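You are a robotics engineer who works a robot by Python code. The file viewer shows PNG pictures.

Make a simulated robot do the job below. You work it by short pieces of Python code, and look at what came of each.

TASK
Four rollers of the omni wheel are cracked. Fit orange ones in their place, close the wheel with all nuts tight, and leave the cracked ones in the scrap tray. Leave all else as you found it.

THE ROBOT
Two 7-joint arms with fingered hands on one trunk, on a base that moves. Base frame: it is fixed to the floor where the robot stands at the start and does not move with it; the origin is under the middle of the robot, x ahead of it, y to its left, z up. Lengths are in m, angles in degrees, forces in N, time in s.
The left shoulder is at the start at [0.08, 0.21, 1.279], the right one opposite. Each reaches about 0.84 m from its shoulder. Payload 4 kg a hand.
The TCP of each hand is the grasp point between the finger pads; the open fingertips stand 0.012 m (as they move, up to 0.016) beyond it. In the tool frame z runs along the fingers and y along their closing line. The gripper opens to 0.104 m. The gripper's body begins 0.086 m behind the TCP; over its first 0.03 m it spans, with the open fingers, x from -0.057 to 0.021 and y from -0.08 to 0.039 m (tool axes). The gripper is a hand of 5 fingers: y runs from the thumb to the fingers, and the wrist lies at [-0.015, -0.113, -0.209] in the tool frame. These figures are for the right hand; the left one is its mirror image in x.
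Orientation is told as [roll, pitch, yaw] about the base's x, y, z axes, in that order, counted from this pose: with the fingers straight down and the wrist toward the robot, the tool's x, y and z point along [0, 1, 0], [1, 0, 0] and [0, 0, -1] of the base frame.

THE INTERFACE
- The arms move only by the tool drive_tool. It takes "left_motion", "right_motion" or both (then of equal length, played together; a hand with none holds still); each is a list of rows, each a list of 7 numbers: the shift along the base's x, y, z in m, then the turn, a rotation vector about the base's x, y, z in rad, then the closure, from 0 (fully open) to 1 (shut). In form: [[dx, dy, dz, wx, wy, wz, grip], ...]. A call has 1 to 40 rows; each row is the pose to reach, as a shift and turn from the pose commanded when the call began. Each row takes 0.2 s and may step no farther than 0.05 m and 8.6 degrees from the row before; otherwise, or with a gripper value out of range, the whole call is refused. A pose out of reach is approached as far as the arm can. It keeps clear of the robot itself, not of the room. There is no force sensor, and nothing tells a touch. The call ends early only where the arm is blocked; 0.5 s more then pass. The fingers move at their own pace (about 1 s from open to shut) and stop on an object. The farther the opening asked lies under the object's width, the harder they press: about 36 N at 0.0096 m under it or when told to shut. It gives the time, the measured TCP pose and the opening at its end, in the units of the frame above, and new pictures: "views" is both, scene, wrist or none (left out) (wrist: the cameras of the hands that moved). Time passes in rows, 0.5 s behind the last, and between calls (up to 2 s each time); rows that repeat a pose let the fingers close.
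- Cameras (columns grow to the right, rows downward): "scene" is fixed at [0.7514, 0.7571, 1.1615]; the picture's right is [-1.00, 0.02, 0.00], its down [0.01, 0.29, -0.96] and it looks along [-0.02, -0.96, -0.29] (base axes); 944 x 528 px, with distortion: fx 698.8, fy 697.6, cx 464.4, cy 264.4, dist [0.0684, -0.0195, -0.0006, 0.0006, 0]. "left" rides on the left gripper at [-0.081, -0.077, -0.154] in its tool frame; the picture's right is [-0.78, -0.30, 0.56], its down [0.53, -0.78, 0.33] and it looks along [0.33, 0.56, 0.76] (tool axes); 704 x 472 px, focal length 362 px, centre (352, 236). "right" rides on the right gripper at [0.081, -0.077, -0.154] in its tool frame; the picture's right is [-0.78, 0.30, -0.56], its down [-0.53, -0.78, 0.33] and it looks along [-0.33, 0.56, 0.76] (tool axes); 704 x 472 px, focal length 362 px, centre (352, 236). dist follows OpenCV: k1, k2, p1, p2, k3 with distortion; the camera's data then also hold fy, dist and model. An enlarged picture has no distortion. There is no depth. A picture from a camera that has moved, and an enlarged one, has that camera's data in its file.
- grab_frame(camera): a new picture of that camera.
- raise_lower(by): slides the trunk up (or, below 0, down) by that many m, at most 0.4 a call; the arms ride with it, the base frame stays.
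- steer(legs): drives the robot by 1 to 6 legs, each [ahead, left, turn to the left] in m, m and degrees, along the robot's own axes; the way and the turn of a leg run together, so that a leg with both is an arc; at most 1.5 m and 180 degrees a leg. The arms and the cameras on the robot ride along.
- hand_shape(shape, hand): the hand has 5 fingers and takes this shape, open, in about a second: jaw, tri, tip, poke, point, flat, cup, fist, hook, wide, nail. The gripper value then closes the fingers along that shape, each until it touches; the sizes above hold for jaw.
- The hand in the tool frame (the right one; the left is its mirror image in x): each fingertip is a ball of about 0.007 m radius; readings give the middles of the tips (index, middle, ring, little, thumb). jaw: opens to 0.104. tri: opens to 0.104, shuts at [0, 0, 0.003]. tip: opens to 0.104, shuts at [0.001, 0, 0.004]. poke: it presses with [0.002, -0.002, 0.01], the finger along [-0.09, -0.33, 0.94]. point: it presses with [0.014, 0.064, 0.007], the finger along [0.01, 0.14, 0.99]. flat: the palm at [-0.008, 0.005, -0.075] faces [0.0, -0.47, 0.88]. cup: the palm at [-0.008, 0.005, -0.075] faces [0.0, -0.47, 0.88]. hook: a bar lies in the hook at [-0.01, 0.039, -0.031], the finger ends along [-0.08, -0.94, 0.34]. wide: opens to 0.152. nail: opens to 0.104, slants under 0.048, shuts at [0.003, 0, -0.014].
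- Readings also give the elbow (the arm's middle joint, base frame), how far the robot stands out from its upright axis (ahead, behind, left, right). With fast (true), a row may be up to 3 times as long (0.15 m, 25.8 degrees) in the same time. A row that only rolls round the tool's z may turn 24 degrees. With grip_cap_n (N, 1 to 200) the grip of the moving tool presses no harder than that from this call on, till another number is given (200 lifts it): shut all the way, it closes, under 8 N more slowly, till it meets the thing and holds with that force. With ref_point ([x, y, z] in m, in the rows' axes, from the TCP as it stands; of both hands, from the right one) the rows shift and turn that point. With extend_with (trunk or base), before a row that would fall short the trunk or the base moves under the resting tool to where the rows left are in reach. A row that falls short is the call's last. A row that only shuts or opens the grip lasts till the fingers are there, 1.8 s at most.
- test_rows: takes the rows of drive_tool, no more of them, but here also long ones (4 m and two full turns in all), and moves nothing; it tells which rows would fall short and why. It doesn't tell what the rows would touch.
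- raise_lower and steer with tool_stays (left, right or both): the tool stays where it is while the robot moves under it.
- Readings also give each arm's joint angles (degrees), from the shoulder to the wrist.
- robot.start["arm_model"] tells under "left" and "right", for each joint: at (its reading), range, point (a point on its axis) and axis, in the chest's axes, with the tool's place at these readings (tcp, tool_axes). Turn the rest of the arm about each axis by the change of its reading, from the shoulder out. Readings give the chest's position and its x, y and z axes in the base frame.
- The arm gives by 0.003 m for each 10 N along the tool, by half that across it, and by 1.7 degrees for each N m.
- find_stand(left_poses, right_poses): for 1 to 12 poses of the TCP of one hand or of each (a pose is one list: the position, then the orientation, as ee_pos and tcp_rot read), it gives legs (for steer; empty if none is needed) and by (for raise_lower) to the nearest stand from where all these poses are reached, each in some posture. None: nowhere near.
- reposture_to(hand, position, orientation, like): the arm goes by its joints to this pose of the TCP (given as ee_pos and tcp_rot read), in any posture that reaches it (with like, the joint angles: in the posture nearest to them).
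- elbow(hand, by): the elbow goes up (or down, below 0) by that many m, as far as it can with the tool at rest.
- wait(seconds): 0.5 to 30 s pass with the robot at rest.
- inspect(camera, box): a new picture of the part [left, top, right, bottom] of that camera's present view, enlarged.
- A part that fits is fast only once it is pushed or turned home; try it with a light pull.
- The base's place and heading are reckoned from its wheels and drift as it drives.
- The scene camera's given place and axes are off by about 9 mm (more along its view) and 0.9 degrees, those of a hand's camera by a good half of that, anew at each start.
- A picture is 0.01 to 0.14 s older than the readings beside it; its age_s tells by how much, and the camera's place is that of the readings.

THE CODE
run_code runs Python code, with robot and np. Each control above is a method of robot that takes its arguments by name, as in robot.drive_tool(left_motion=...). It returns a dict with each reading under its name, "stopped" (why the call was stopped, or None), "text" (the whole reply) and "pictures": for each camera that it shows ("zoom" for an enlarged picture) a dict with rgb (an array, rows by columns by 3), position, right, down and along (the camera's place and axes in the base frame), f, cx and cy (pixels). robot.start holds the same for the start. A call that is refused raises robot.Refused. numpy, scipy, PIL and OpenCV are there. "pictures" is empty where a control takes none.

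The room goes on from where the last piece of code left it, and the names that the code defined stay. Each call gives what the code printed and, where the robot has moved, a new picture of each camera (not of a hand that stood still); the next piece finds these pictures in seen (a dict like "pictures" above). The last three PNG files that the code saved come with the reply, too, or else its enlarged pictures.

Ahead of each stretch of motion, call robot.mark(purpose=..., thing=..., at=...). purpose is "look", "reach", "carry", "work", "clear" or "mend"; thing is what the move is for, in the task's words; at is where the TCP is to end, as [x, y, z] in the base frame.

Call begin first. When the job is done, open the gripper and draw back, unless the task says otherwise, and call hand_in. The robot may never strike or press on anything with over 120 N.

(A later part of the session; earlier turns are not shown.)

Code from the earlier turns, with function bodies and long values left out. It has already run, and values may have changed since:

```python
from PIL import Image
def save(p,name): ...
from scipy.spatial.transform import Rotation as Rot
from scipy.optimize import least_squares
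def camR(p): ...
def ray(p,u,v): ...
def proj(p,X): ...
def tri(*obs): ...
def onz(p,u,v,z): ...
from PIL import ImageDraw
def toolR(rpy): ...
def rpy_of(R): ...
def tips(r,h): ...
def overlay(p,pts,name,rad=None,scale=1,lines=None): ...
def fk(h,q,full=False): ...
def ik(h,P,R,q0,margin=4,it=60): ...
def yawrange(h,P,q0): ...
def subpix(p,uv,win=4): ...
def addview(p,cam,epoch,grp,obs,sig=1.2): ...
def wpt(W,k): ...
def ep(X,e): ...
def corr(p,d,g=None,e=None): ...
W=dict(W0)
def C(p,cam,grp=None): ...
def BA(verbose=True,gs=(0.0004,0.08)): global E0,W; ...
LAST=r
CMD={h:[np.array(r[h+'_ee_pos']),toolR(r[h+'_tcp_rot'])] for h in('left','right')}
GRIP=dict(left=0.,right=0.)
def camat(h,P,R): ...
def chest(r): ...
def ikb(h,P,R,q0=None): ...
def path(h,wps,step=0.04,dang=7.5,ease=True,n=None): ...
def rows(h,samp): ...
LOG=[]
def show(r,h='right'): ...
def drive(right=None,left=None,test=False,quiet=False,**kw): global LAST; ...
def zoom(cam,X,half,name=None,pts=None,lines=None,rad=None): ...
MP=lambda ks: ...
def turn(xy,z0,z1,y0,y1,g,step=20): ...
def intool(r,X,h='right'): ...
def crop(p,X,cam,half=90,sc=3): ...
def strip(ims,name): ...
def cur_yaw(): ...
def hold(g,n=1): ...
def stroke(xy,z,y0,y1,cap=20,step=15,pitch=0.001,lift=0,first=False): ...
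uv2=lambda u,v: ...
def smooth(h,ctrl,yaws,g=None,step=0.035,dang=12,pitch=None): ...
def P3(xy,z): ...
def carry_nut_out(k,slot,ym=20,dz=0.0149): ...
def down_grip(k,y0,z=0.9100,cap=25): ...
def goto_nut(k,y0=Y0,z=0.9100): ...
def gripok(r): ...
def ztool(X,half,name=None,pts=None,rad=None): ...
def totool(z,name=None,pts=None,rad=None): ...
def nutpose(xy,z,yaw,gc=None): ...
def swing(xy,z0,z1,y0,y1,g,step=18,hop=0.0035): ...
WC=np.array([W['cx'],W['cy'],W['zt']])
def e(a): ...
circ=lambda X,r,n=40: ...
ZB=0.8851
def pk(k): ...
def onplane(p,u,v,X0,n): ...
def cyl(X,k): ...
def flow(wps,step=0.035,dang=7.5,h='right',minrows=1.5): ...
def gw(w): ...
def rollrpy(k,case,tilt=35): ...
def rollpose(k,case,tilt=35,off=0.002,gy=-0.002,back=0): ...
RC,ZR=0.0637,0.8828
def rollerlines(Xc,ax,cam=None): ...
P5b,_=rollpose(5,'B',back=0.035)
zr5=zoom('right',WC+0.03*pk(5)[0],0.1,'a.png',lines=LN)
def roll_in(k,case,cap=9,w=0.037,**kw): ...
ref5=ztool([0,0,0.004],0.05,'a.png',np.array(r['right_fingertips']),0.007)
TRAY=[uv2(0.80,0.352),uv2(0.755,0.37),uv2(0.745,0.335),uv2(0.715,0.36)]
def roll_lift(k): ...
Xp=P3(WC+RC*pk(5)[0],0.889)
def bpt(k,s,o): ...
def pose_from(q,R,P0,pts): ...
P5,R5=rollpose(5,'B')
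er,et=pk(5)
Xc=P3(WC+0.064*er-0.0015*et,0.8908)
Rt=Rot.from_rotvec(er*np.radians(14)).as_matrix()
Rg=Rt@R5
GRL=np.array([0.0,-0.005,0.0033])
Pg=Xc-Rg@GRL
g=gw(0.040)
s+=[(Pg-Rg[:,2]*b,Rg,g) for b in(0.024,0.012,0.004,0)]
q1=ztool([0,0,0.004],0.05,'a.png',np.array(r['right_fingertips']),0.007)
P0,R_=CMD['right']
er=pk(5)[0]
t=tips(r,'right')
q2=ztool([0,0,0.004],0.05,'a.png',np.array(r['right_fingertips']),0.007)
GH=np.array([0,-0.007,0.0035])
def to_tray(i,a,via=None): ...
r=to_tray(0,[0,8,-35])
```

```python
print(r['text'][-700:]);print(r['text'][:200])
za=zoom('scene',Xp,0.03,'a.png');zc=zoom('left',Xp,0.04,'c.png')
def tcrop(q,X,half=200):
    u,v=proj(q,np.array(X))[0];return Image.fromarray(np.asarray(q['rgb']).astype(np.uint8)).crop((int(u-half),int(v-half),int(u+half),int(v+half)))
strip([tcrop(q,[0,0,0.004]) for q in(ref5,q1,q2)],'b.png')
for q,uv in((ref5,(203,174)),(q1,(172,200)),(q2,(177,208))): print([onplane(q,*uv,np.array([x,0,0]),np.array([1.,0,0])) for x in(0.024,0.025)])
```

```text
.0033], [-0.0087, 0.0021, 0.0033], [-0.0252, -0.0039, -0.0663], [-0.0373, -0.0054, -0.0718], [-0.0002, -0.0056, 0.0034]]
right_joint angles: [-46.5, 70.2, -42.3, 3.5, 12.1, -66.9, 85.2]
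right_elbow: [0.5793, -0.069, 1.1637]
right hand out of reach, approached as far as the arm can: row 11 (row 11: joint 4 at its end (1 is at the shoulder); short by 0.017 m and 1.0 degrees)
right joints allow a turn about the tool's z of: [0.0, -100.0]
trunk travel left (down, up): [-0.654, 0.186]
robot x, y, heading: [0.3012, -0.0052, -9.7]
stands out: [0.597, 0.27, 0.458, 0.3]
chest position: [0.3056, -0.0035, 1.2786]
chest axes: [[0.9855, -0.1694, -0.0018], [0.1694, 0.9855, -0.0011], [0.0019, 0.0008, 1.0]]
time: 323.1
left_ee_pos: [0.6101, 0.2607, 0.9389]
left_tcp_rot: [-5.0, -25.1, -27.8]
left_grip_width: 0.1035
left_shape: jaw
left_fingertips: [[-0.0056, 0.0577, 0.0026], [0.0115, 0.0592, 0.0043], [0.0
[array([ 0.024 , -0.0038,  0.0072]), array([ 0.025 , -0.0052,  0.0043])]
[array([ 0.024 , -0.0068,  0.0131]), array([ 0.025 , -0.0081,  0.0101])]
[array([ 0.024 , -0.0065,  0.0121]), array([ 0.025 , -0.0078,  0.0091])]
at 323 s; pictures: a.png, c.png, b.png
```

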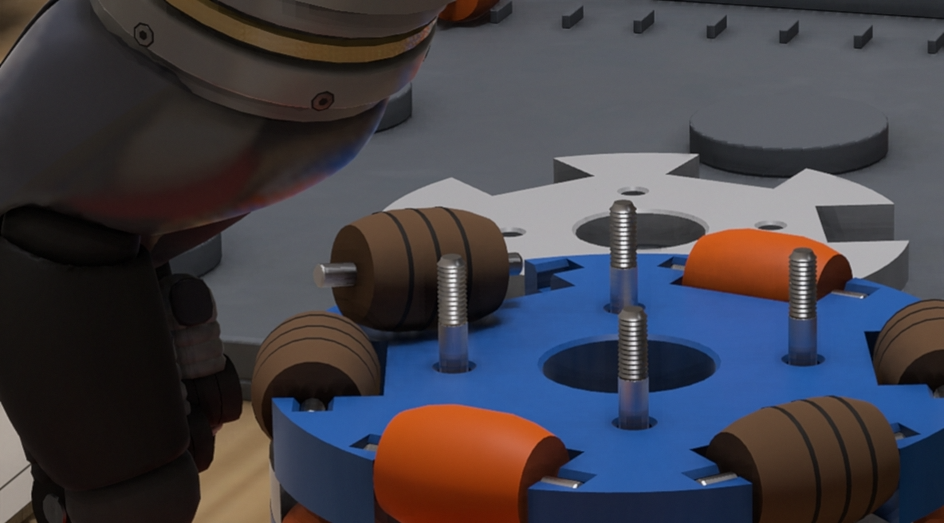

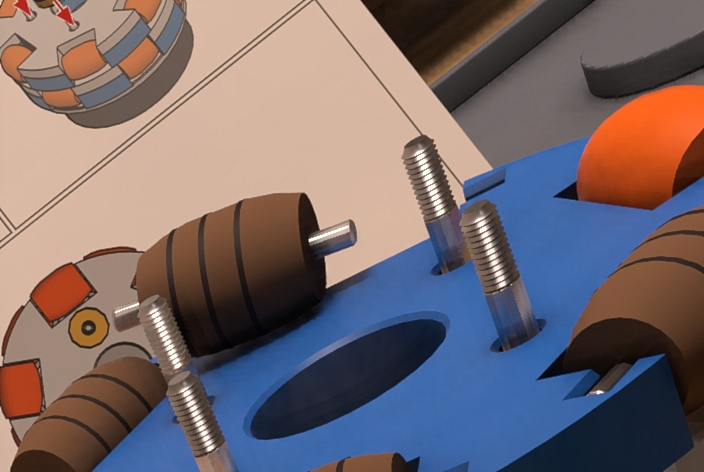

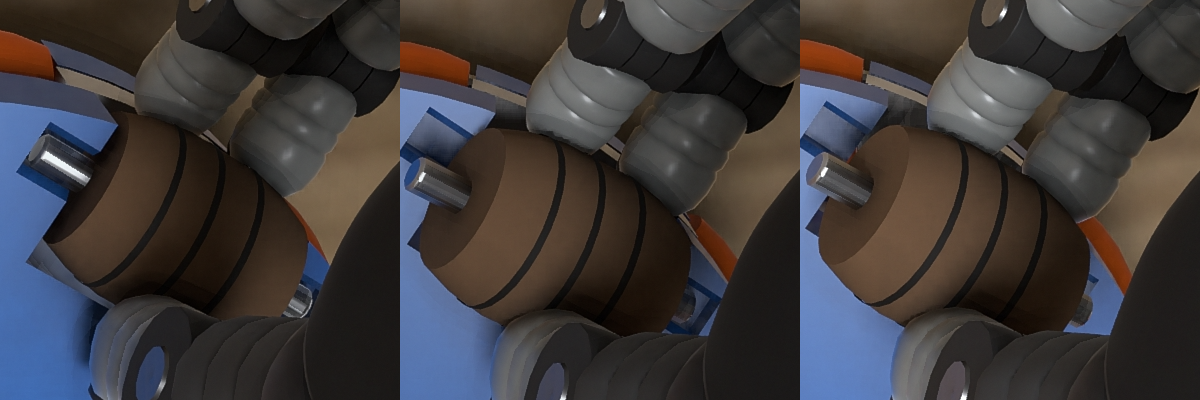

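```python
s_=C(zoom('scene',Xp+[0,0,0.01],0.03),'scene');l_=C(zoom('left',Xp+[0,0,0.01],0.04),'left')
A=tri((s_,388,213),(l_,228,182));B=tri((s_,562,246),(l_,484,132));T=tri((s_,522,190),(l_,358,110))
Pq=Pg+[0,0,0.018]+er*0.002
print(A,B,T,np.linalg.norm(A[0]-B[0]))
print('tool: +t',Rg.T@(A[0]-Pq),'-t',Rg.T@(B[0]-Pq),'centre',Rg.T@((A[0]+B[0])/2-Pq),'thumb',Rg.T@(T[0]-Pq))
cq=corr(dict(q2,position=Pq+Rg@q2['position'],right=Rg@q2['right'],down=Rg@q2['down'],along=Rg@q2['along']),np.zeros(6))
A3=tri((s_,388,213),(l_,228,182),(cq,177,208));print(A3,Rg.T@(A3[0]-Pq))
A=tri((C(za,'scene'),320,276),(C(zc,'left'),117,319));B=tri((C(za,'scene'),518,263),(C(zc,'left'),353,232));print('now',A,B,np.linalg.norm(A[0]-B[0]))
print([(l['time'],l['right_grip_width'],round(l['right_fingertips'][0][1]/2+l['right_fingertips'][1][1]/2-l['right_fingertips'][4][1],4)) for l in LOG[-14:]])
```

```text
(array([ 0.8313, -0.0941,  0.9143]), [0.0005, 0.0005]) (array([ 0.7954, -0.121 ,  0.8985]), [0.0004, 0.0004]) (array([ 0.8029, -0.1018,  0.9171]), [0.0004, 0.0004]) 0.04758965489309269
tool: +t [ 0.0225 -0.0065  0.0043] -t [-0.0248 -0.0016  0.0064] centre [-0.0011 -0.0041  0.0053] thumb [-0.004  -0.0194  0.0018]
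(array([ 0.831, -0.091,  0.915]), [0.0003, 0.0021, 0.002]) [ 0.0241 -0.0089  0.0055]
now (array([ 0.844 , -0.0695,  0.8993]), [0.001, 0.001]) (array([ 0.8039, -0.0943,  0.8939]), [0.0008, 0.0008]) 0.047492921034139525
[(281.6, 0.0136, 0.0328), (285.7, 0.0136, 0.0316), (286.9, 0.0126, 0.0309), (291.7, 0.0129, 0.0309), (297.6, 0.0704, 0.0846), (299.9, 0.0532, 0.0701), (301.1, 0.0455, 0.0655), (306.1, 0.0451, 0.0639), (310.8, 0.037, 0.0532), (313.2, 0.0165, 0.0362), (314.5, 0.0132, 0.0139), (318.6, 0.0165, 0.0353), (319.7, 0.0162, 0.0344), (323.1, 0.0, 0.0078)]
at 323 s; pictures: 350_zoom.png, 352_zoom.png
```

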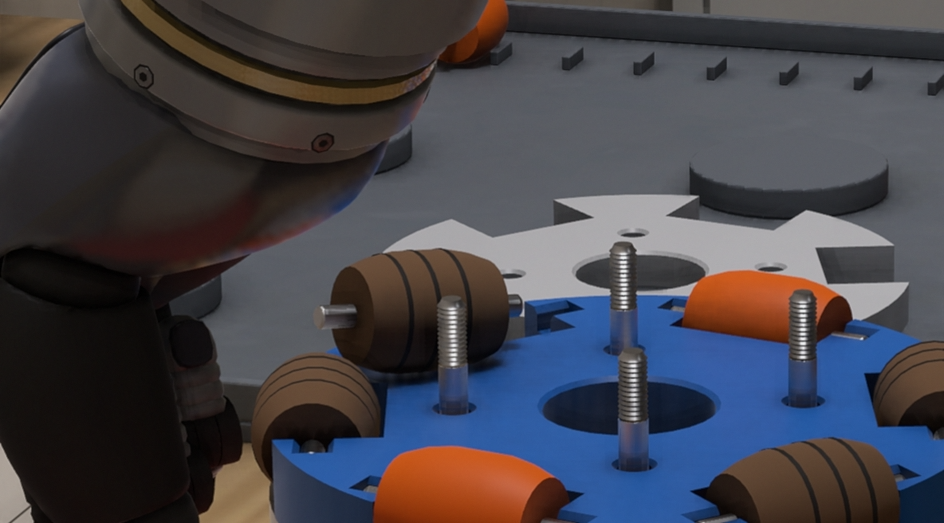

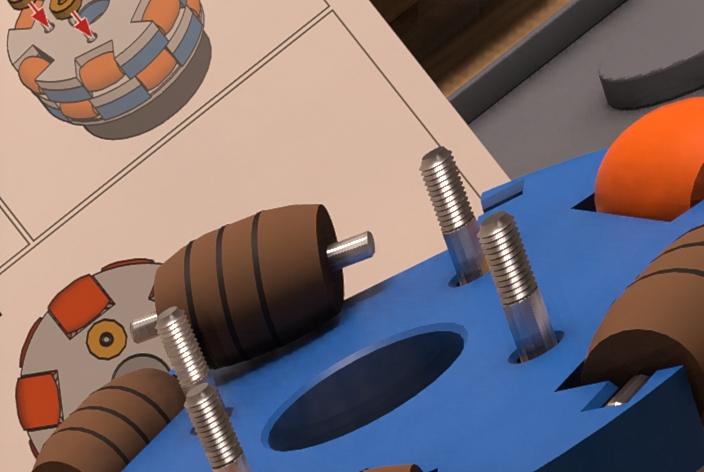

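```python
import ast
def cmd_tips(row):
    t=robot.test_rows(right_motion=[row])['text'];return np.array(ast.literal_eval(t.split('(base frame): ')[1].split('\n')[0])),t
def cmd_pose():
    # dither the shift to beat the 1 mm rounding
    acc=[]
    for d in np.linspace(-0.00045,0.00045,10):
        T,t=cmd_tips([float(d-0.002),float(d-0.002),float(d+0.005),0,0,0,float(GRIP['right'])]);acc.append(T-[d-0.002,d-0.002,d+0.005])
    return np.mean(acc,0),t
T,t=cmd_pose();print(t);print(T-tips(LAST,'right'))
print(LAST['right_ee_pos'],LAST['right_tcp_rot'])
```

```text
every row is in reach
right fingertips at the last pose, as now bent (base frame): [[0.876, 0.096, 0.865], [0.866, 0.083, 0.866], [0.86, 0.066, 0.935], [0.853, 0.056, 0.94], [0.865, 0.094, 0.867]]
[[ 0.0005  0.0006  0.0006]
 [ 0.0006 -0.      0.0015]
 [ 0.0007  0.0004  0.0008]
 [ 0.001   0.      0.0002]
 [ 0.0005  0.0004  0.0017]]
[0.8712, 0.0922, 0.8626] [0.7, 8.9, -35.4]
at 323 s; pictures: scene
```

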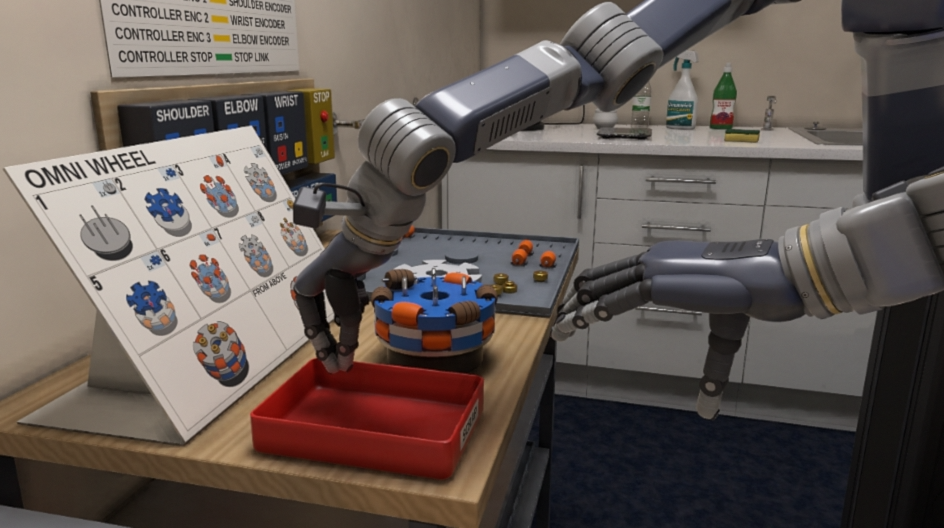

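```python
CMD['right']=[np.array(LAST['right_ee_pos'])+[0.0006,0.0003,0.001],toolR(LAST['right_tcp_rot'])]
def drive(right=None,left=None,test=False,quiet=False,check=True,**kw):
    global LAST
    a={}
    if right and left:
        n=max(len(right),len(left));right=right+[right[-1]]*(n-len(right));left=left+[left[-1]]*(n-len(left))
    if right:a['right_motion']=rows('right',right)
    if left:a['left_motion']=rows('left',left)
    if test or check:
        t=robot.test_rows(**a)['text']
        if test: print(t);return
        if 'every row is in reach' not in t: raise RuntimeError('NOT MOVED: '+t)
    r=robot.drive_tool(**a,**kw);LAST=r;LOG.append(r)
    for h,s in(('right',right),('left',left)):
        if s:
            CMD[h]=[s[-1][0].copy(),s[-1][1].copy()];GRIP[h]=float(s[-1][2])
            if not quiet or r['stopped']: show(r,h)
    if r['stopped'] or 'out of reach' in r['text']: raise RuntimeError(r['text'])
    return r
def rollframe(A,B,sign=1):
    x=(A-B)/np.linalg.norm(A-B)*sign;z=np.array([0,0,-1.]);z=z-(z@x)*x;z/=np.linalg.norm(z);return np.c_[x,np.cross(z,x),z]
Xc=(A[0]+B[0])/2;Rg=rollframe(A[0],B[0]);ag=rpy_of(Rg);print(Xc,ag)
Pg=Xc-Rg@np.array([0,-0.001,0.0015])
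robot.mark(purpose='mend',thing='cracked roller',at=list(map(float,Pg)))
P0=CMD['right'][0].copy();g=gw(0.037)
r=drive(right=flow([(P0+[-0.012,-0.012,0.05],[1,6,-38],0.85),(P3(0.5*P0+0.5*Pg,0.945),[3,3,-48],g),(P3(0.1*P0+0.9*Pg,0.94),ag+[0,0,2],g),(Pg-Rg[:,2]*0.028,ag,g)],step=0.033))
t=tips(r,'right');LN=rollerlines(Xc,Rg[:,0])
zh=zoom('right',Xc,0.05,'a.png',lines=LN);zoom('scene',Xp+[0,0,0.01],0.03,'b.png',t,rad=0.007,lines=LN);
```

```text
[ 0.8239 -0.0819  0.8966] [  6.5375   0.     -58.2319]
t 325.8 right [0.8213, -0.0845, 0.926] [6.6, 0.0, -57.8] w 0.0342 err mm [-0.3  0.   0.1] deg [ 0.  -0.1  0.4] stopped None
   tips [0.0093, 0.0256, 0.0041] [-0.0087, 0.0253, 0.004] [-0.0005, -0.0258, 0.0028] q [-10.2, 44.6, -51.8, 72.2, -4.2, -104.7, 101.4] elb [0.5483, -0.2388, 1.0571] chest z 1.279
at 326 s; pictures: scene, right, a.png, b.png
```

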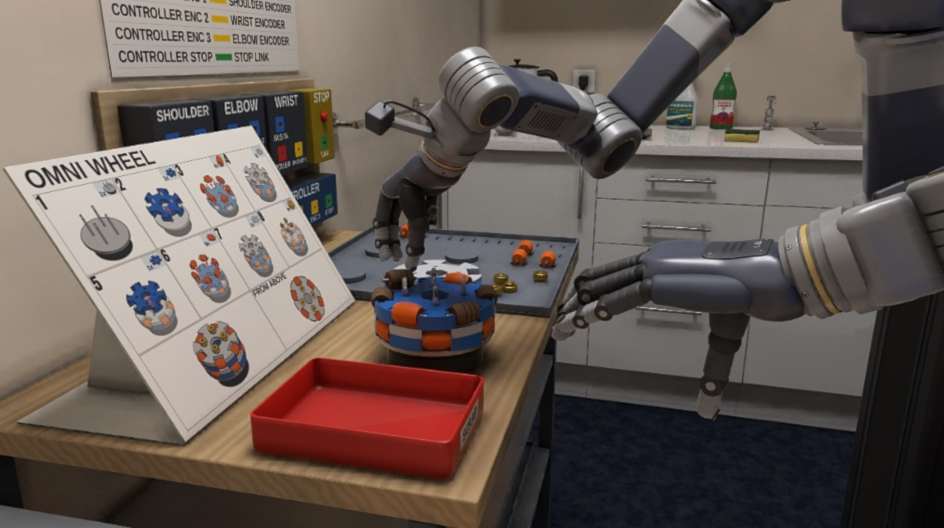

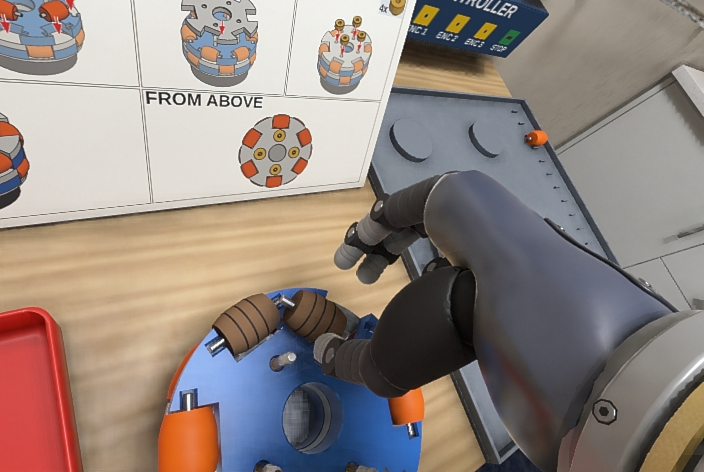

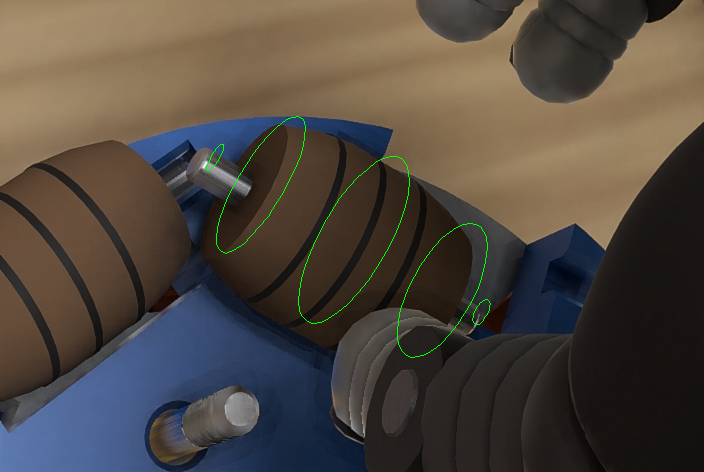

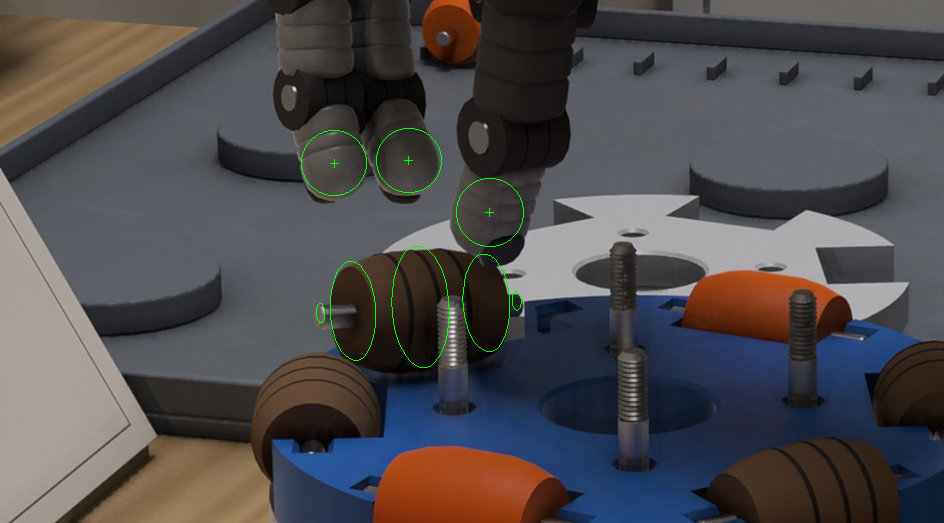

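```python
A=tri((C(za,'scene'),320,277),(C(zh,'right'),199,164));B=tri((C(za,'scene'),519,263),(C(zh,'right'),473,321));print(A,B,np.linalg.norm(A[0]-B[0]))
Xc=(A[0]+B[0])/2;Rg=rollframe(A[0],B[0]);ag=rpy_of(Rg);print(Xc,ag)
Pg=Xc-Rg@np.array([0,0.0,0.0012])
WH=0.019
def fine_tips():
    T,t=cmd_pose();P,R_=CMD['right'];return ((T-P)@R_)[[0,1,4]]
s=[(Pg-Rg[:,2]*b,Rg,g) for b in(0.019,0.009,0.003,0)]
r=drive(right=s+[(Pg,Rg,gw(WH))],grip_cap_n=5)
print(fine_tips())
q1=ztool([0,0,0.004],0.05,'a.png',np.array(r['right_fingertips']),0.007);s1=zoom('scene',Xp+[0,0,0.01],0.03,'b.png');l1=zoom('left',Xp+[0,0,0.01],0.04,'c.png')
```

```text
(array([ 0.8439, -0.0673,  0.8987]), [0.0003, 0.0003]) (array([ 0.8036, -0.0924,  0.8936]), [0.0002, 0.0002]) 0.04775121026768039
[ 0.8238 -0.0799  0.8962] [  6.1713   0.     -58.1293]
t 327.9 right [0.8237, -0.0797, 0.8969] [6.2, -0.2, -57.8] w 0.0204 err mm [ 0.   0.2 -0.5] deg [-0.2 -0.1  0.3] stopped None
   tips [0.0091, 0.0167, 0.0035] [-0.0084, 0.0177, 0.0029] [-0.0003, -0.0185, 0.003] q [-11.7, 43.2, -51.9, 67.9, -5.0, -100.8, 103.3] elb [0.5449, -0.2364, 1.0501] chest z 1.279
[[ 0.0081  0.0173  0.0038]
 [-0.009   0.0183  0.0027]
 [-0.     -0.0178  0.0028]]
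at 328 s; pictures: scene, right, a.png, b.png, c.png
```

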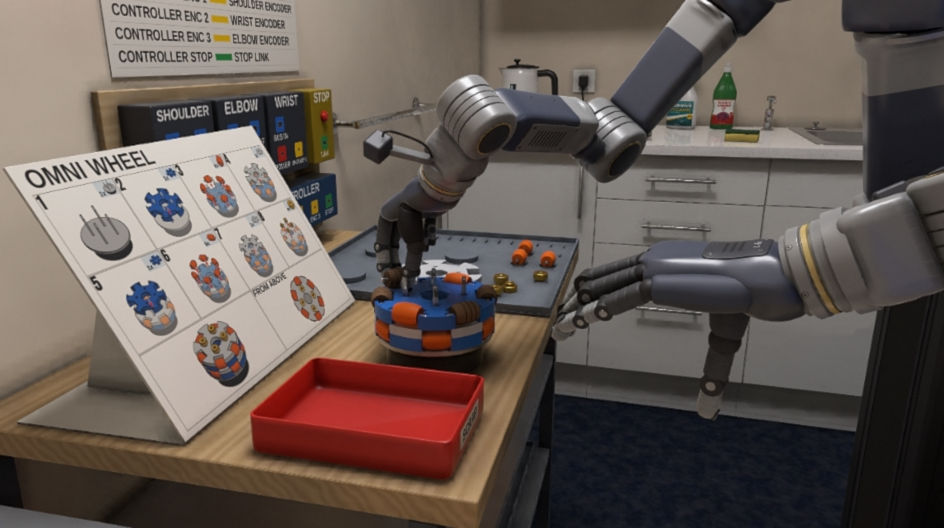

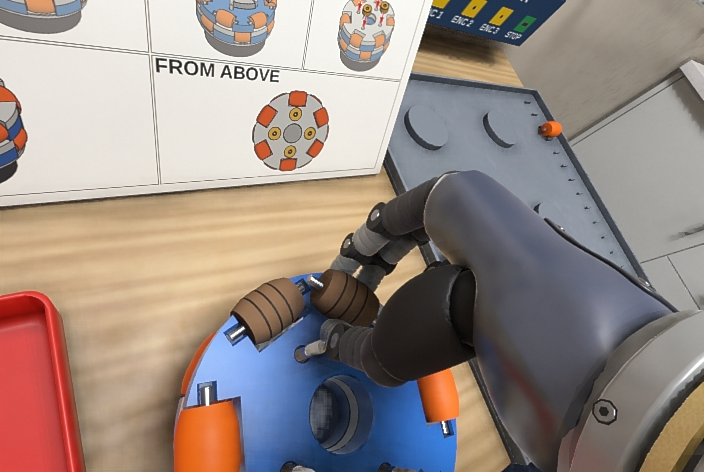

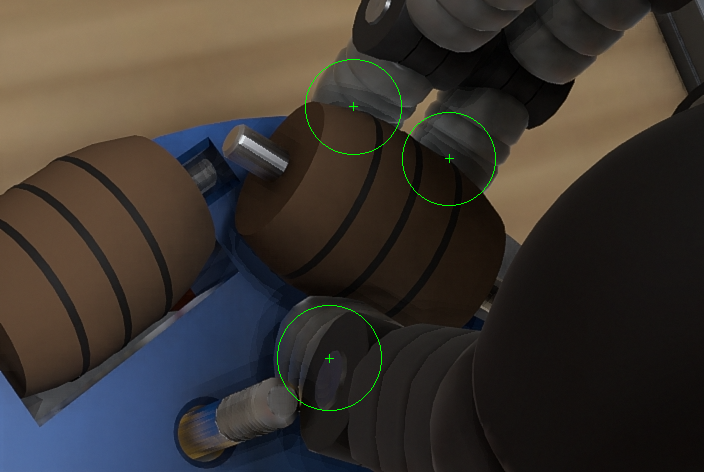

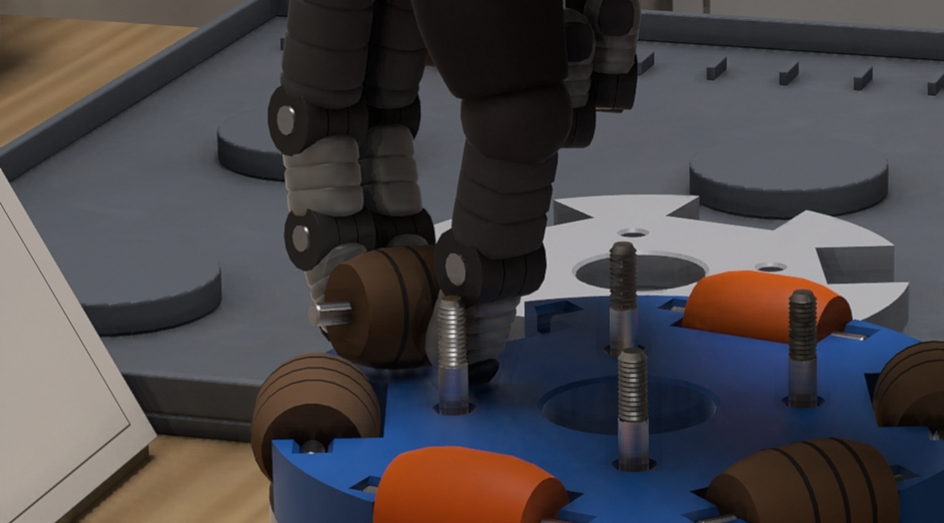

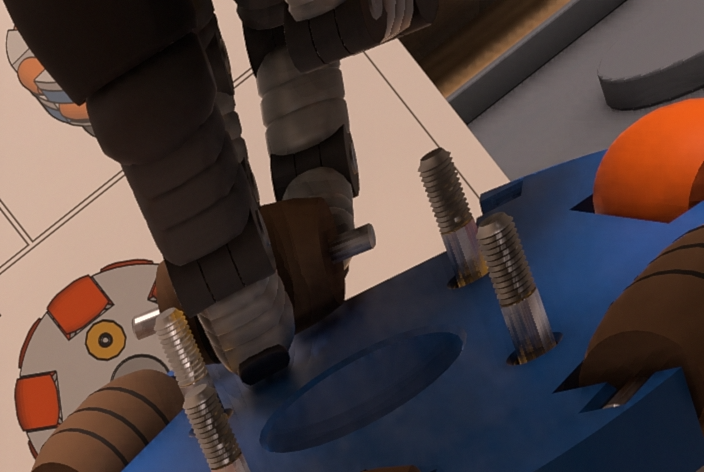

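```python
P0,R_=CMD['right']
r=drive(right=[(P0+[0,0,d],R_,gw(WH)) for d in(0.003,0.008,0.015)]);print(fine_tips())
q2=ztool([0,0,0.004],0.05);s2=zoom('scene',Xp+[0,0,0.01],0.03,'b.png')
r=robot.wait(seconds=1.5);LAST=r;show(r);print(fine_tips())
q3=ztool([0,0,0.004],0.05);s3=zoom('scene',Xp+[0,0,0.01],0.03,'c.png')
strip([tcrop(q,[0,0,0.004]) for q in(q1,q2,q3)],'a.png')
```

```text
t 329.0 right [0.8231, -0.0801, 0.9129] [6.2, -0.2, -57.8] w 0.0206 err mm [-0.6 -0.2  0.5] deg [-0.2 -0.1  0.3] stopped None
   tips [0.0083, 0.0173, 0.0039] [-0.0087, 0.0175, 0.0027] [-0.0003, -0.0185, 0.003] q [-11.7, 44.2, -51.3, 69.4, -4.7, -102.8, 102.2] elb [0.5471, -0.2344, 1.056] chest z 1.279
[[ 0.0081  0.0173  0.0038]
 [-0.009   0.0173  0.0027]
 [-0.     -0.0178  0.0028]]
t 330.5 right [0.8233, -0.0802, 0.9127] [6.2, -0.2, -57.8] w 0.0207 err mm [-0.4 -0.3  0.3] deg [-0.2 -0.1  0.3] stopped None
   tips [0.0083, 0.0173, 0.0039] [-0.0087, 0.0175, 0.0027] [-0.0003, -0.0185, 0.003] q [-11.7, 44.2, -51.3, 69.3, -4.8, -102.8, 102.2] elb [0.5471, -0.2344, 1.056] chest z 1.279
[[ 0.0081  0.0173  0.0038]
 [-0.009   0.0173  0.0027]
 [-0.     -0.0178  0.0028]]
at 331 s; pictures: scene, right, b.png, c.png, a.png
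```

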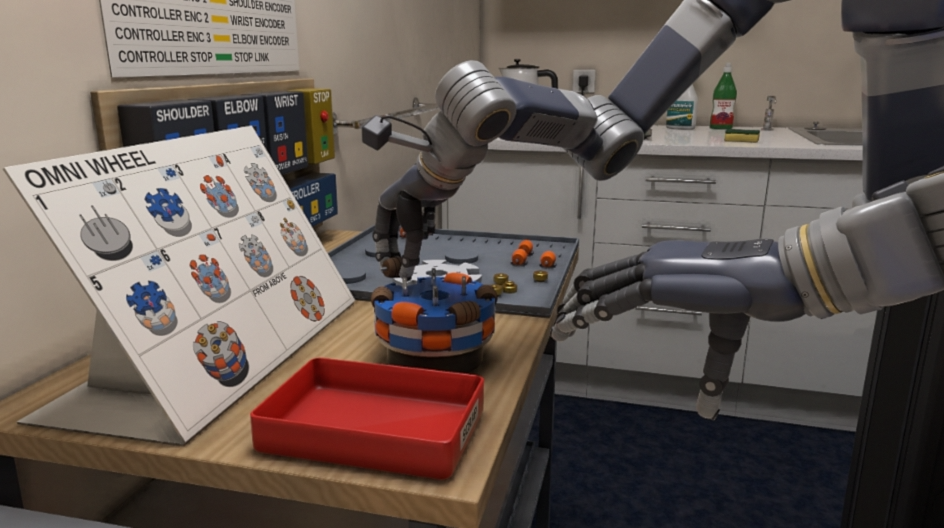

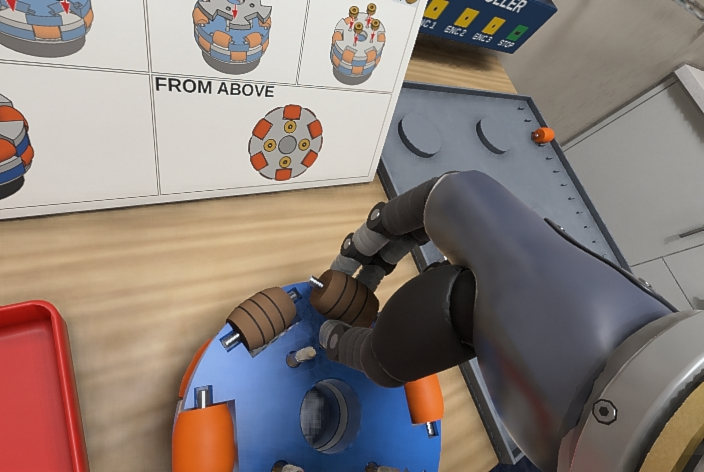

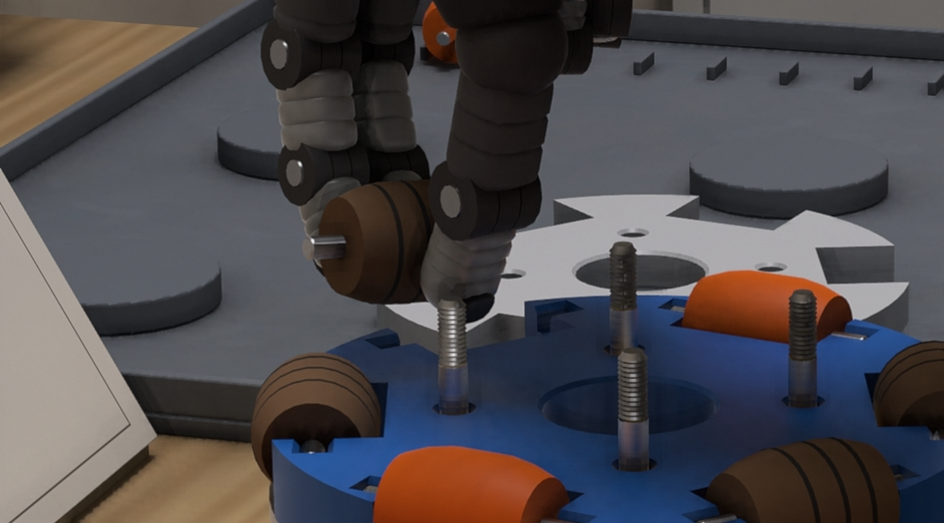

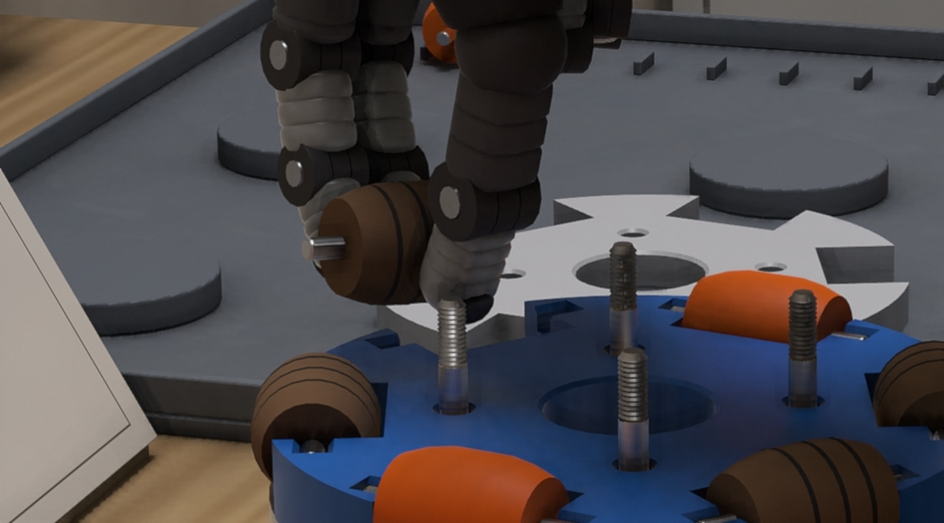

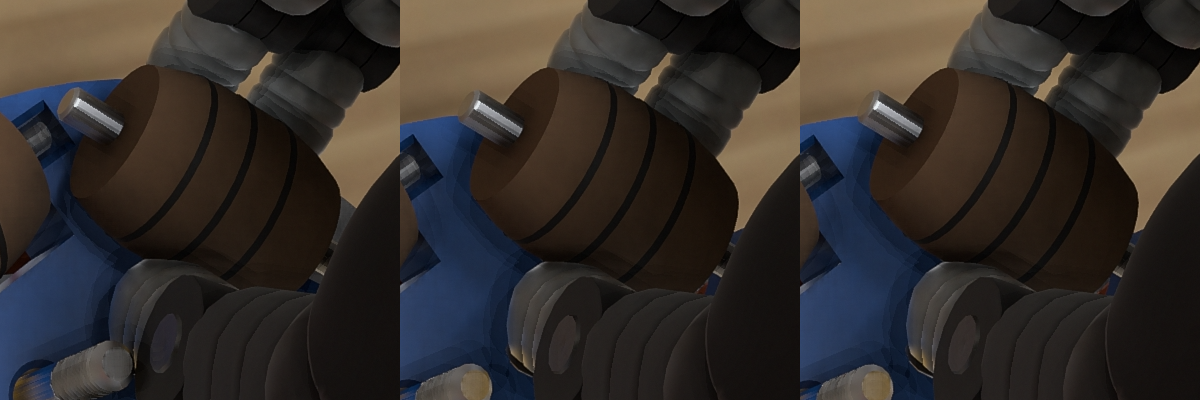

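```python
GH=np.array([0,0,0.0012])
TRAY=[uv2(0.80,0.36),uv2(0.765,0.36),uv2(0.73,0.375),uv2(0.715,0.335)]
def to_tray(i,a,gh=GH,test=False,z=0.8205):
    R_=toolR(a);Pe=P3(TRAY[i],z)-R_@gh;g=GRIP['right']
    robot.mark(purpose='carry',thing='cracked roller',at=list(map(float,Pe)))
    P0=CMD['right'][0].copy();a=np.array(a,float);a0=rpy_of(CMD['right'][1]);a0[2]+=360*round((a[2]-a0[2])/360);m=lambda f:a0+(a-a0)*f
    wp=[(P3(0.95*P0+0.05*Pe,0.938),m(0.12),g),(P3(0.5*P0+0.5*Pe,0.94),m(0.5),g),(P3(0.08*P0+0.92*Pe,0.895),m(0.88),g),(P3(Pe,0.845),m(1),g),(Pe,a,g)]
    s=[(P,R,g) for P,R,_ in flow(wp,step=0.034,dang=6.3)]
    return drive(right=s,test=test)
r=to_tray(0,[0,-12,-12])
q3=ztool([0,0,0.004],0.05,'a.png',np.array(r['right_fingertips']),0.007);zoom('scene',P3(TRAY[0],0.82),0.08,'b.png');
```

```text
t 334.2 right [0.87, 0.1094, 0.8207] [-0.1, -11.8, -11.7] w 0.02 err mm [-0.1 -1.  -1. ] deg [-0.1  0.2  0.3] stopped None
   tips [0.0093, 0.0162, 0.0042] [-0.0089, 0.0181, 0.003] [-0.0007, -0.0183, 0.0023] q [-41.3, 54.9, -60.2, 24.8, -4.3, -58.9, 91.0] elb [0.5618, -0.1138, 1.096] chest z 1.2773
at 334 s; pictures: scene, right, a.png, b.png
```

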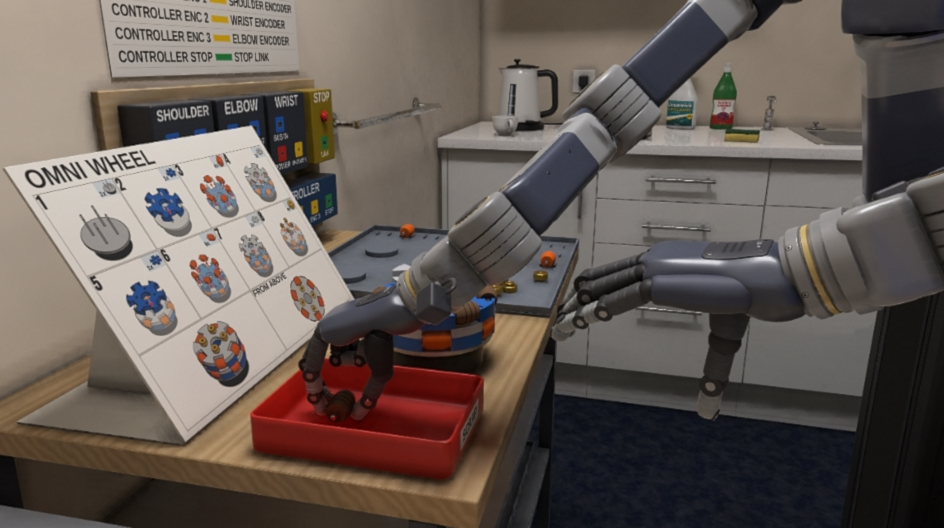

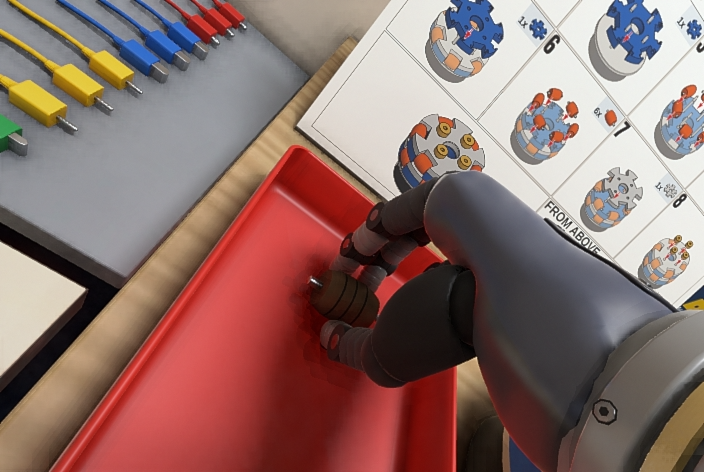

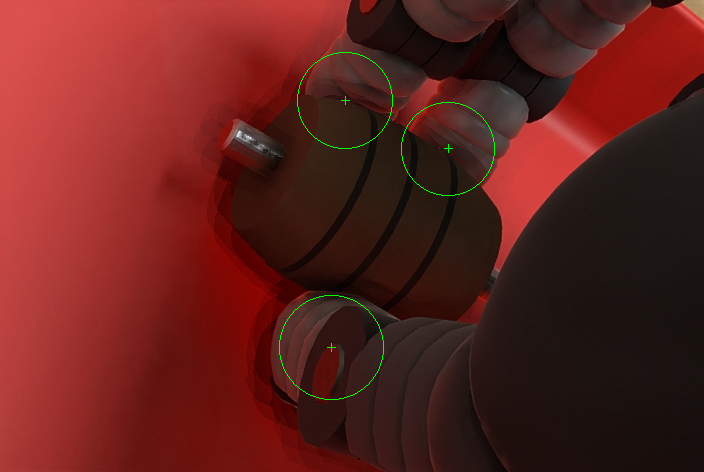

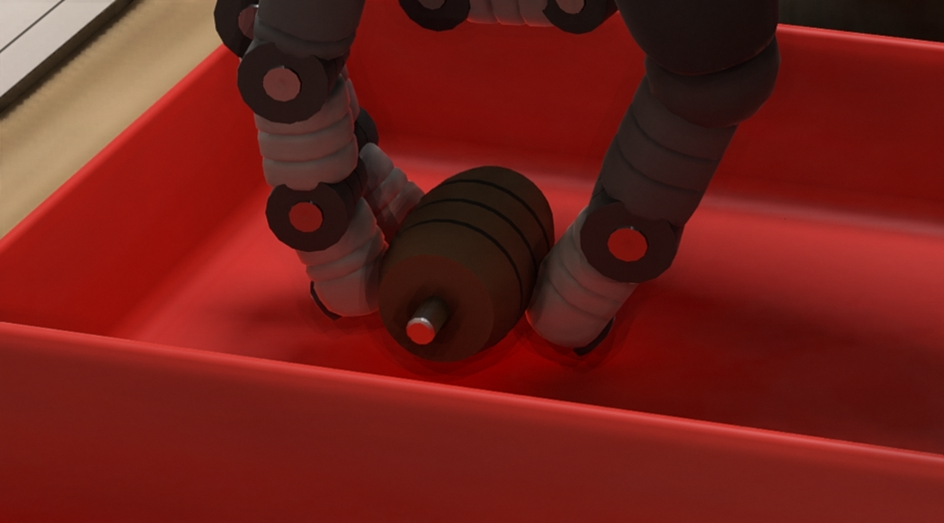

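```python
TILT=31
def rollpose(k,back=0,gy=0.0,dz=0.0021,tilt=None):
    er,et=pk(k);a=W['phi']+60*k;a=(a+170)%360-170;R=toolR([0,tilt or TILT,a])
    return P3(WC+RC*er,ZR)-R@np.array([0,gy,dz+back]),R
def rrpy(k): return np.array([0,TILT,(W['phi']+60*k+170)%360-170])
WO=0.031
def tray_to_roller(k,test=False):
    Pb,_=rollpose(k,back=0.028,gy=-0.003);a=rrpy(k)
    robot.mark(purpose='reach',thing='cracked roller',at=list(map(float,rollpose(k)[0])))
    P0=CMD['right'][0].copy();a0=rpy_of(CMD['right'][1]);m=lambda f:a0+(a-a0)*f;g=gw(0.033);keep=GRIP['right']
    s=hold(g);GRIP['right']=g
    s+=flow([(P0+[0,0,0.015],m(0.02),g),(P3(0.93*P0+0.07*Pb,0.89),m(0.25),g),(P3(0.6*P0+0.4*Pb,0.938),m(0.6),g),(P3(Pb,0.93),m(0.93),g),(Pb,a,g)],step=0.034,dang=9)
    GRIP['right']=keep
    return drive(right=s,fast=True,test=test)
r=tray_to_roller(0)
c=C(zr5,'right')
print([cyl(onz(c,u,v,ZB),5) for u,v in[(352,112),(334,135),(352,147),(374,125)]],[cyl(onz(c,u,v,ZB),0) for u,v in[(262,112),(275,134),(247,148)]])
zk=zoom('right',WC+0.04*pk(0)[0],0.075,'a.png',lines=sum([rollerlines(P3(WC+RC*pk(k)[0],ZR),pk(k)[1]) for k in (0,1)],[]));zoom('scene',WC+[0.03,0,0],0.085,'b.png',tips(r,'right'),rad=0.007);
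```

```text
t 337.9 right [0.8619, -0.0467, 0.9081] [0.1, 30.9, 3.3] w 0.0343 err mm [1.3 0.1 1. ] deg [ 0.1 -0.1 -0.1] stopped None
   tips [0.0084, 0.0242, 0.0035] [-0.0082, 0.024, 0.0039] [0.0008, -0.0245, 0.0035] q [-15.2, 64.2, -44.5, 33.4, 36.6, -83.8, 25.0] elb [0.6125, -0.2163, 1.1328] chest z 1.2776
[array([0.0675, 0.0242, 0.8851]), array([0.0592, 0.0248, 0.8851]), array([0.0587, 0.0183, 0.8851]), array([0.0674, 0.0165, 0.8851])] [array([ 0.0672, -0.025 ,  0.8851]), array([ 0.0597, -0.025 ,  0.8851]), array([ 0.0599, -0.0167,  0.8851])]
at 338 s; pictures: scene, right, a.png, b.png
```

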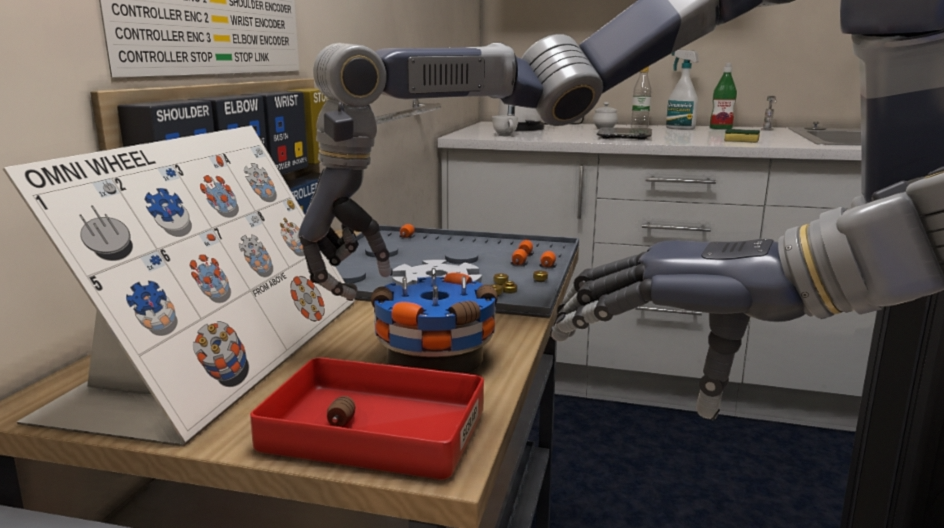

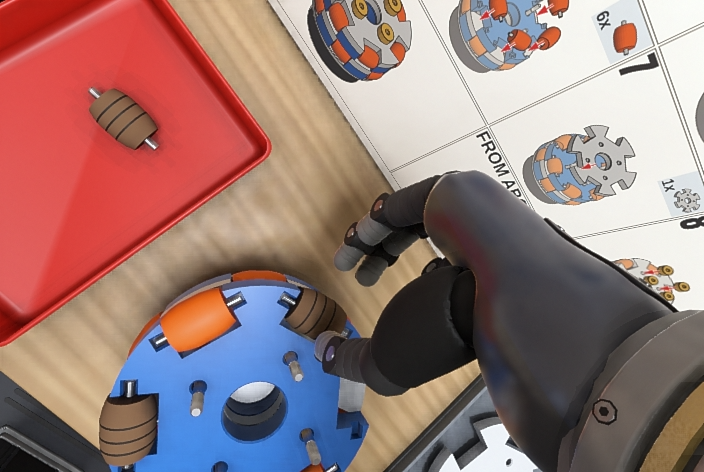

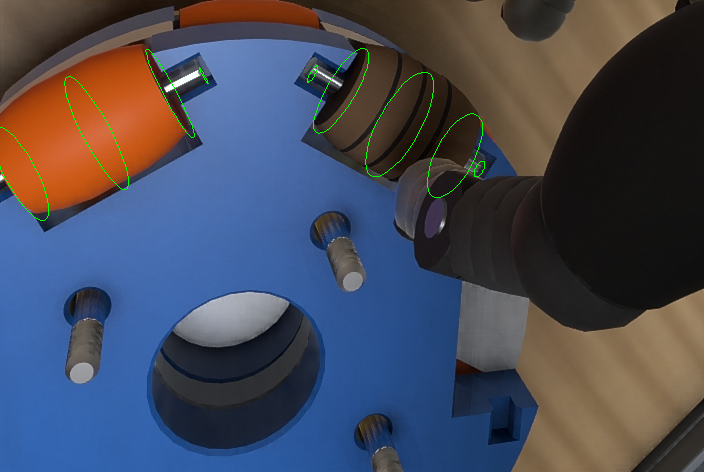

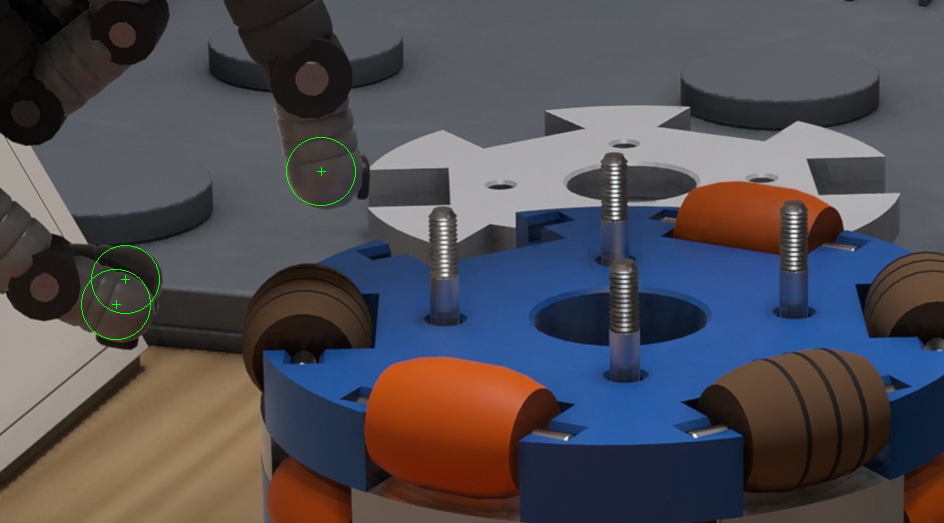

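```python
from scipy.ndimage import map_coordinates,gaussian_filter
def plate_edges(cen,phi,z,funnel=True,holes=True):
    """sample points and inward (into the material) directions of a plate's top face"""
    E=[]
    def seg(a,b,n,m):
        for f in np.linspace(0.18,0.82,m):E.append((a+(b-a)*f,n))
    c=P3(cen,z)
    for k in range(6):
        er,et=e(phi+60*k),e(phi+60*k+90);p=lambda r,t:c+r*er+t*et
        seg(p(.0502,-.0171),p(.0502,.0171),-er,10)
        for s in(-1,1):
            if funnel:
                seg(p(.0502,s*.0171),p(.0595,s*.0171),s*et,3);seg(p(.0675,s*.0171),p(.0725,s*.0171),s*et,2)
                seg(p(.0595,s*.0171),p(.0595,s*.025),-er,3);seg(p(.0675,s*.0171),p(.0675,s*.025),er,3);seg(p(.0595,s*.025),p(.0675,s*.025),s*et,4)
            else: seg(p(.0502,s*.0171),p(.0725,s*.0171),s*et,8)
        for a in np.linspace(16,44,8):E.append((c+0.0745*e(phi+60*k+a),-e(phi+60*k+a)))
    if holes:
        for a in range(0,360,15):E.append((c+0.0187*e(a),e(a)))
    return np.array([x[0] for x in E]),np.array([x[1] for x in E])
def edgefit(q,F,X,Nn,tf,x0,wins=(14,8,4,3),thr=0.25,prior=None):
    """tf(x,X) maps model points to q's frame"""
    F=gaussian_filter(F.astype(float),0.8);H,Wd=F.shape;x=np.array(x0,float)
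    for w in wins:
        uv=proj(q,tf(x,X));n=proj(q,tf(x,X+0.0005*Nn))-uv
        Tn=np.cross(Nn,[0,0,1.]);t=proj(q,tf(x,X+0.0005*Tn))-uv;t/=np.linalg.norm(t,axis=1)[:,None]
        n=n-(n*t).sum(1)[:,None]*t;n/=np.linalg.norm(n,axis=1)[:,None]
        ok=(uv[:,0]>w+2)&(uv[:,0]<Wd-w-3)&(uv[:,1]>w+2)&(uv[:,1]<H-w-3)
        s=np.arange(-w,w+.01,0.25);pp=uv[:,None]+s[None,:,None]*n[:,None]
        val=lambda d:map_coordinates(F,[(pp+d*n[:,None])[...,1],(pp+d*n[:,None])[...,0]],order=1,mode='nearest')
        g=val(1)-val(-1);i=g.argmax(1);gm=g.max(1);ok&=(gm>thr*np.percentile(gm[ok],80))&(i>0)&(i<len(s)-1)
        tg=uv+s[i][:,None]*n
        def f(x):
            r_=((proj(q,tf(x,X[ok]))-tg[ok])*n[ok]).sum(1)
            return r_ if prior is None else np.r_[r_,(x-x0)/prior]
        so=least_squares(f,x,loss='cauchy',f_scale=max(0.6,w/5),x_scale=0.001);x=so.x
    res=so.fun[:ok.sum()];inl=np.abs(res)<1.2
    return x,int(inl.sum()),int(ok.sum()),float(np.sqrt((res[inl]**2).mean())),tg[ok][inl]
def dots(q,uv,name,uv2=None):
    im=Image.fromarray(np.asarray(q['rgb']).astype(np.uint8));d=ImageDraw.Draw(im)
    for u,v in uv:d.ellipse([u-1,v-1,u+1,v+1],fill=(0,255,0))
    for u,v in (uv2 if uv2 is not None else []):d.line([u-4,v,u+4,v],fill=(255,0,255));d.line([u,v-4,u,v+4],fill=(255,0,255))
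    im.save(name)
EB=plate_edges(WC,W['phi'],ZB)
def locate_blue(z=None,name=None,P=None,R=None,Xv=None):
    """true minus commanded TCP position, from the blue plate in the right camera"""
    if P is None:P,R=CMD['right']
    if z is None:z=zoom('right',Xv if Xv is not None else WC*0.5+0.5*P3(P,ZB),0.085)
    q=totool(z);im=np.asarray(z['rgb']).astype(float);F=im[...,2]-0.5*im[...,0]
    tf=lambda x,X:((X-WC)@Rot.from_rotvec([0,0,x[3]*10]).as_matrix().T+WC-P-x[:3])@R
    x,ni,n,rms,uv=edgefit(q,F,*EB,tf,[0,0,0,0],prior=np.array([.002,.002,.002,.0005]))
    if name:dots(q,uv,name)
    print('hand true-cmd mm',(x[:3]*1000).round(2),'tool',(R.T@x[:3]*1000).round(2),'wheel yaw %.2f'%np.degrees(x[3]*10),ni,n,'rms %.2f'%rms);return x[:3]
d=locate_blue(zk,'a.png');d=locate_blue(None,'b.png')
locate_blue(zr5,None,P5b,R5);locate_blue(ref5,None,P5,R5)
```

```text
hand true-cmd mm [ 0.97 -2.1  -0.32] tool [-2.15  0.88 -0.16] wheel yaw -0.33 78 112 rms 0.55
hand true-cmd mm [ 0.96 -1.93 -0.04] tool [-1.98  0.74 -0.4 ] wheel yaw -0.22 88 132 rms 0.56
hand true-cmd mm [ 0.61 -2.22 -1.05] tool [-0.71  2.39 -0.4 ] wheel yaw -0.09 122 176 rms 0.53
hand true-cmd mm [ -4.32  -1.54 -10.69] tool [-4.45  5.24  9.38] wheel yaw -0.04 15 19 rms 0.25
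at 338 s; pictures: a.png, b.png
```

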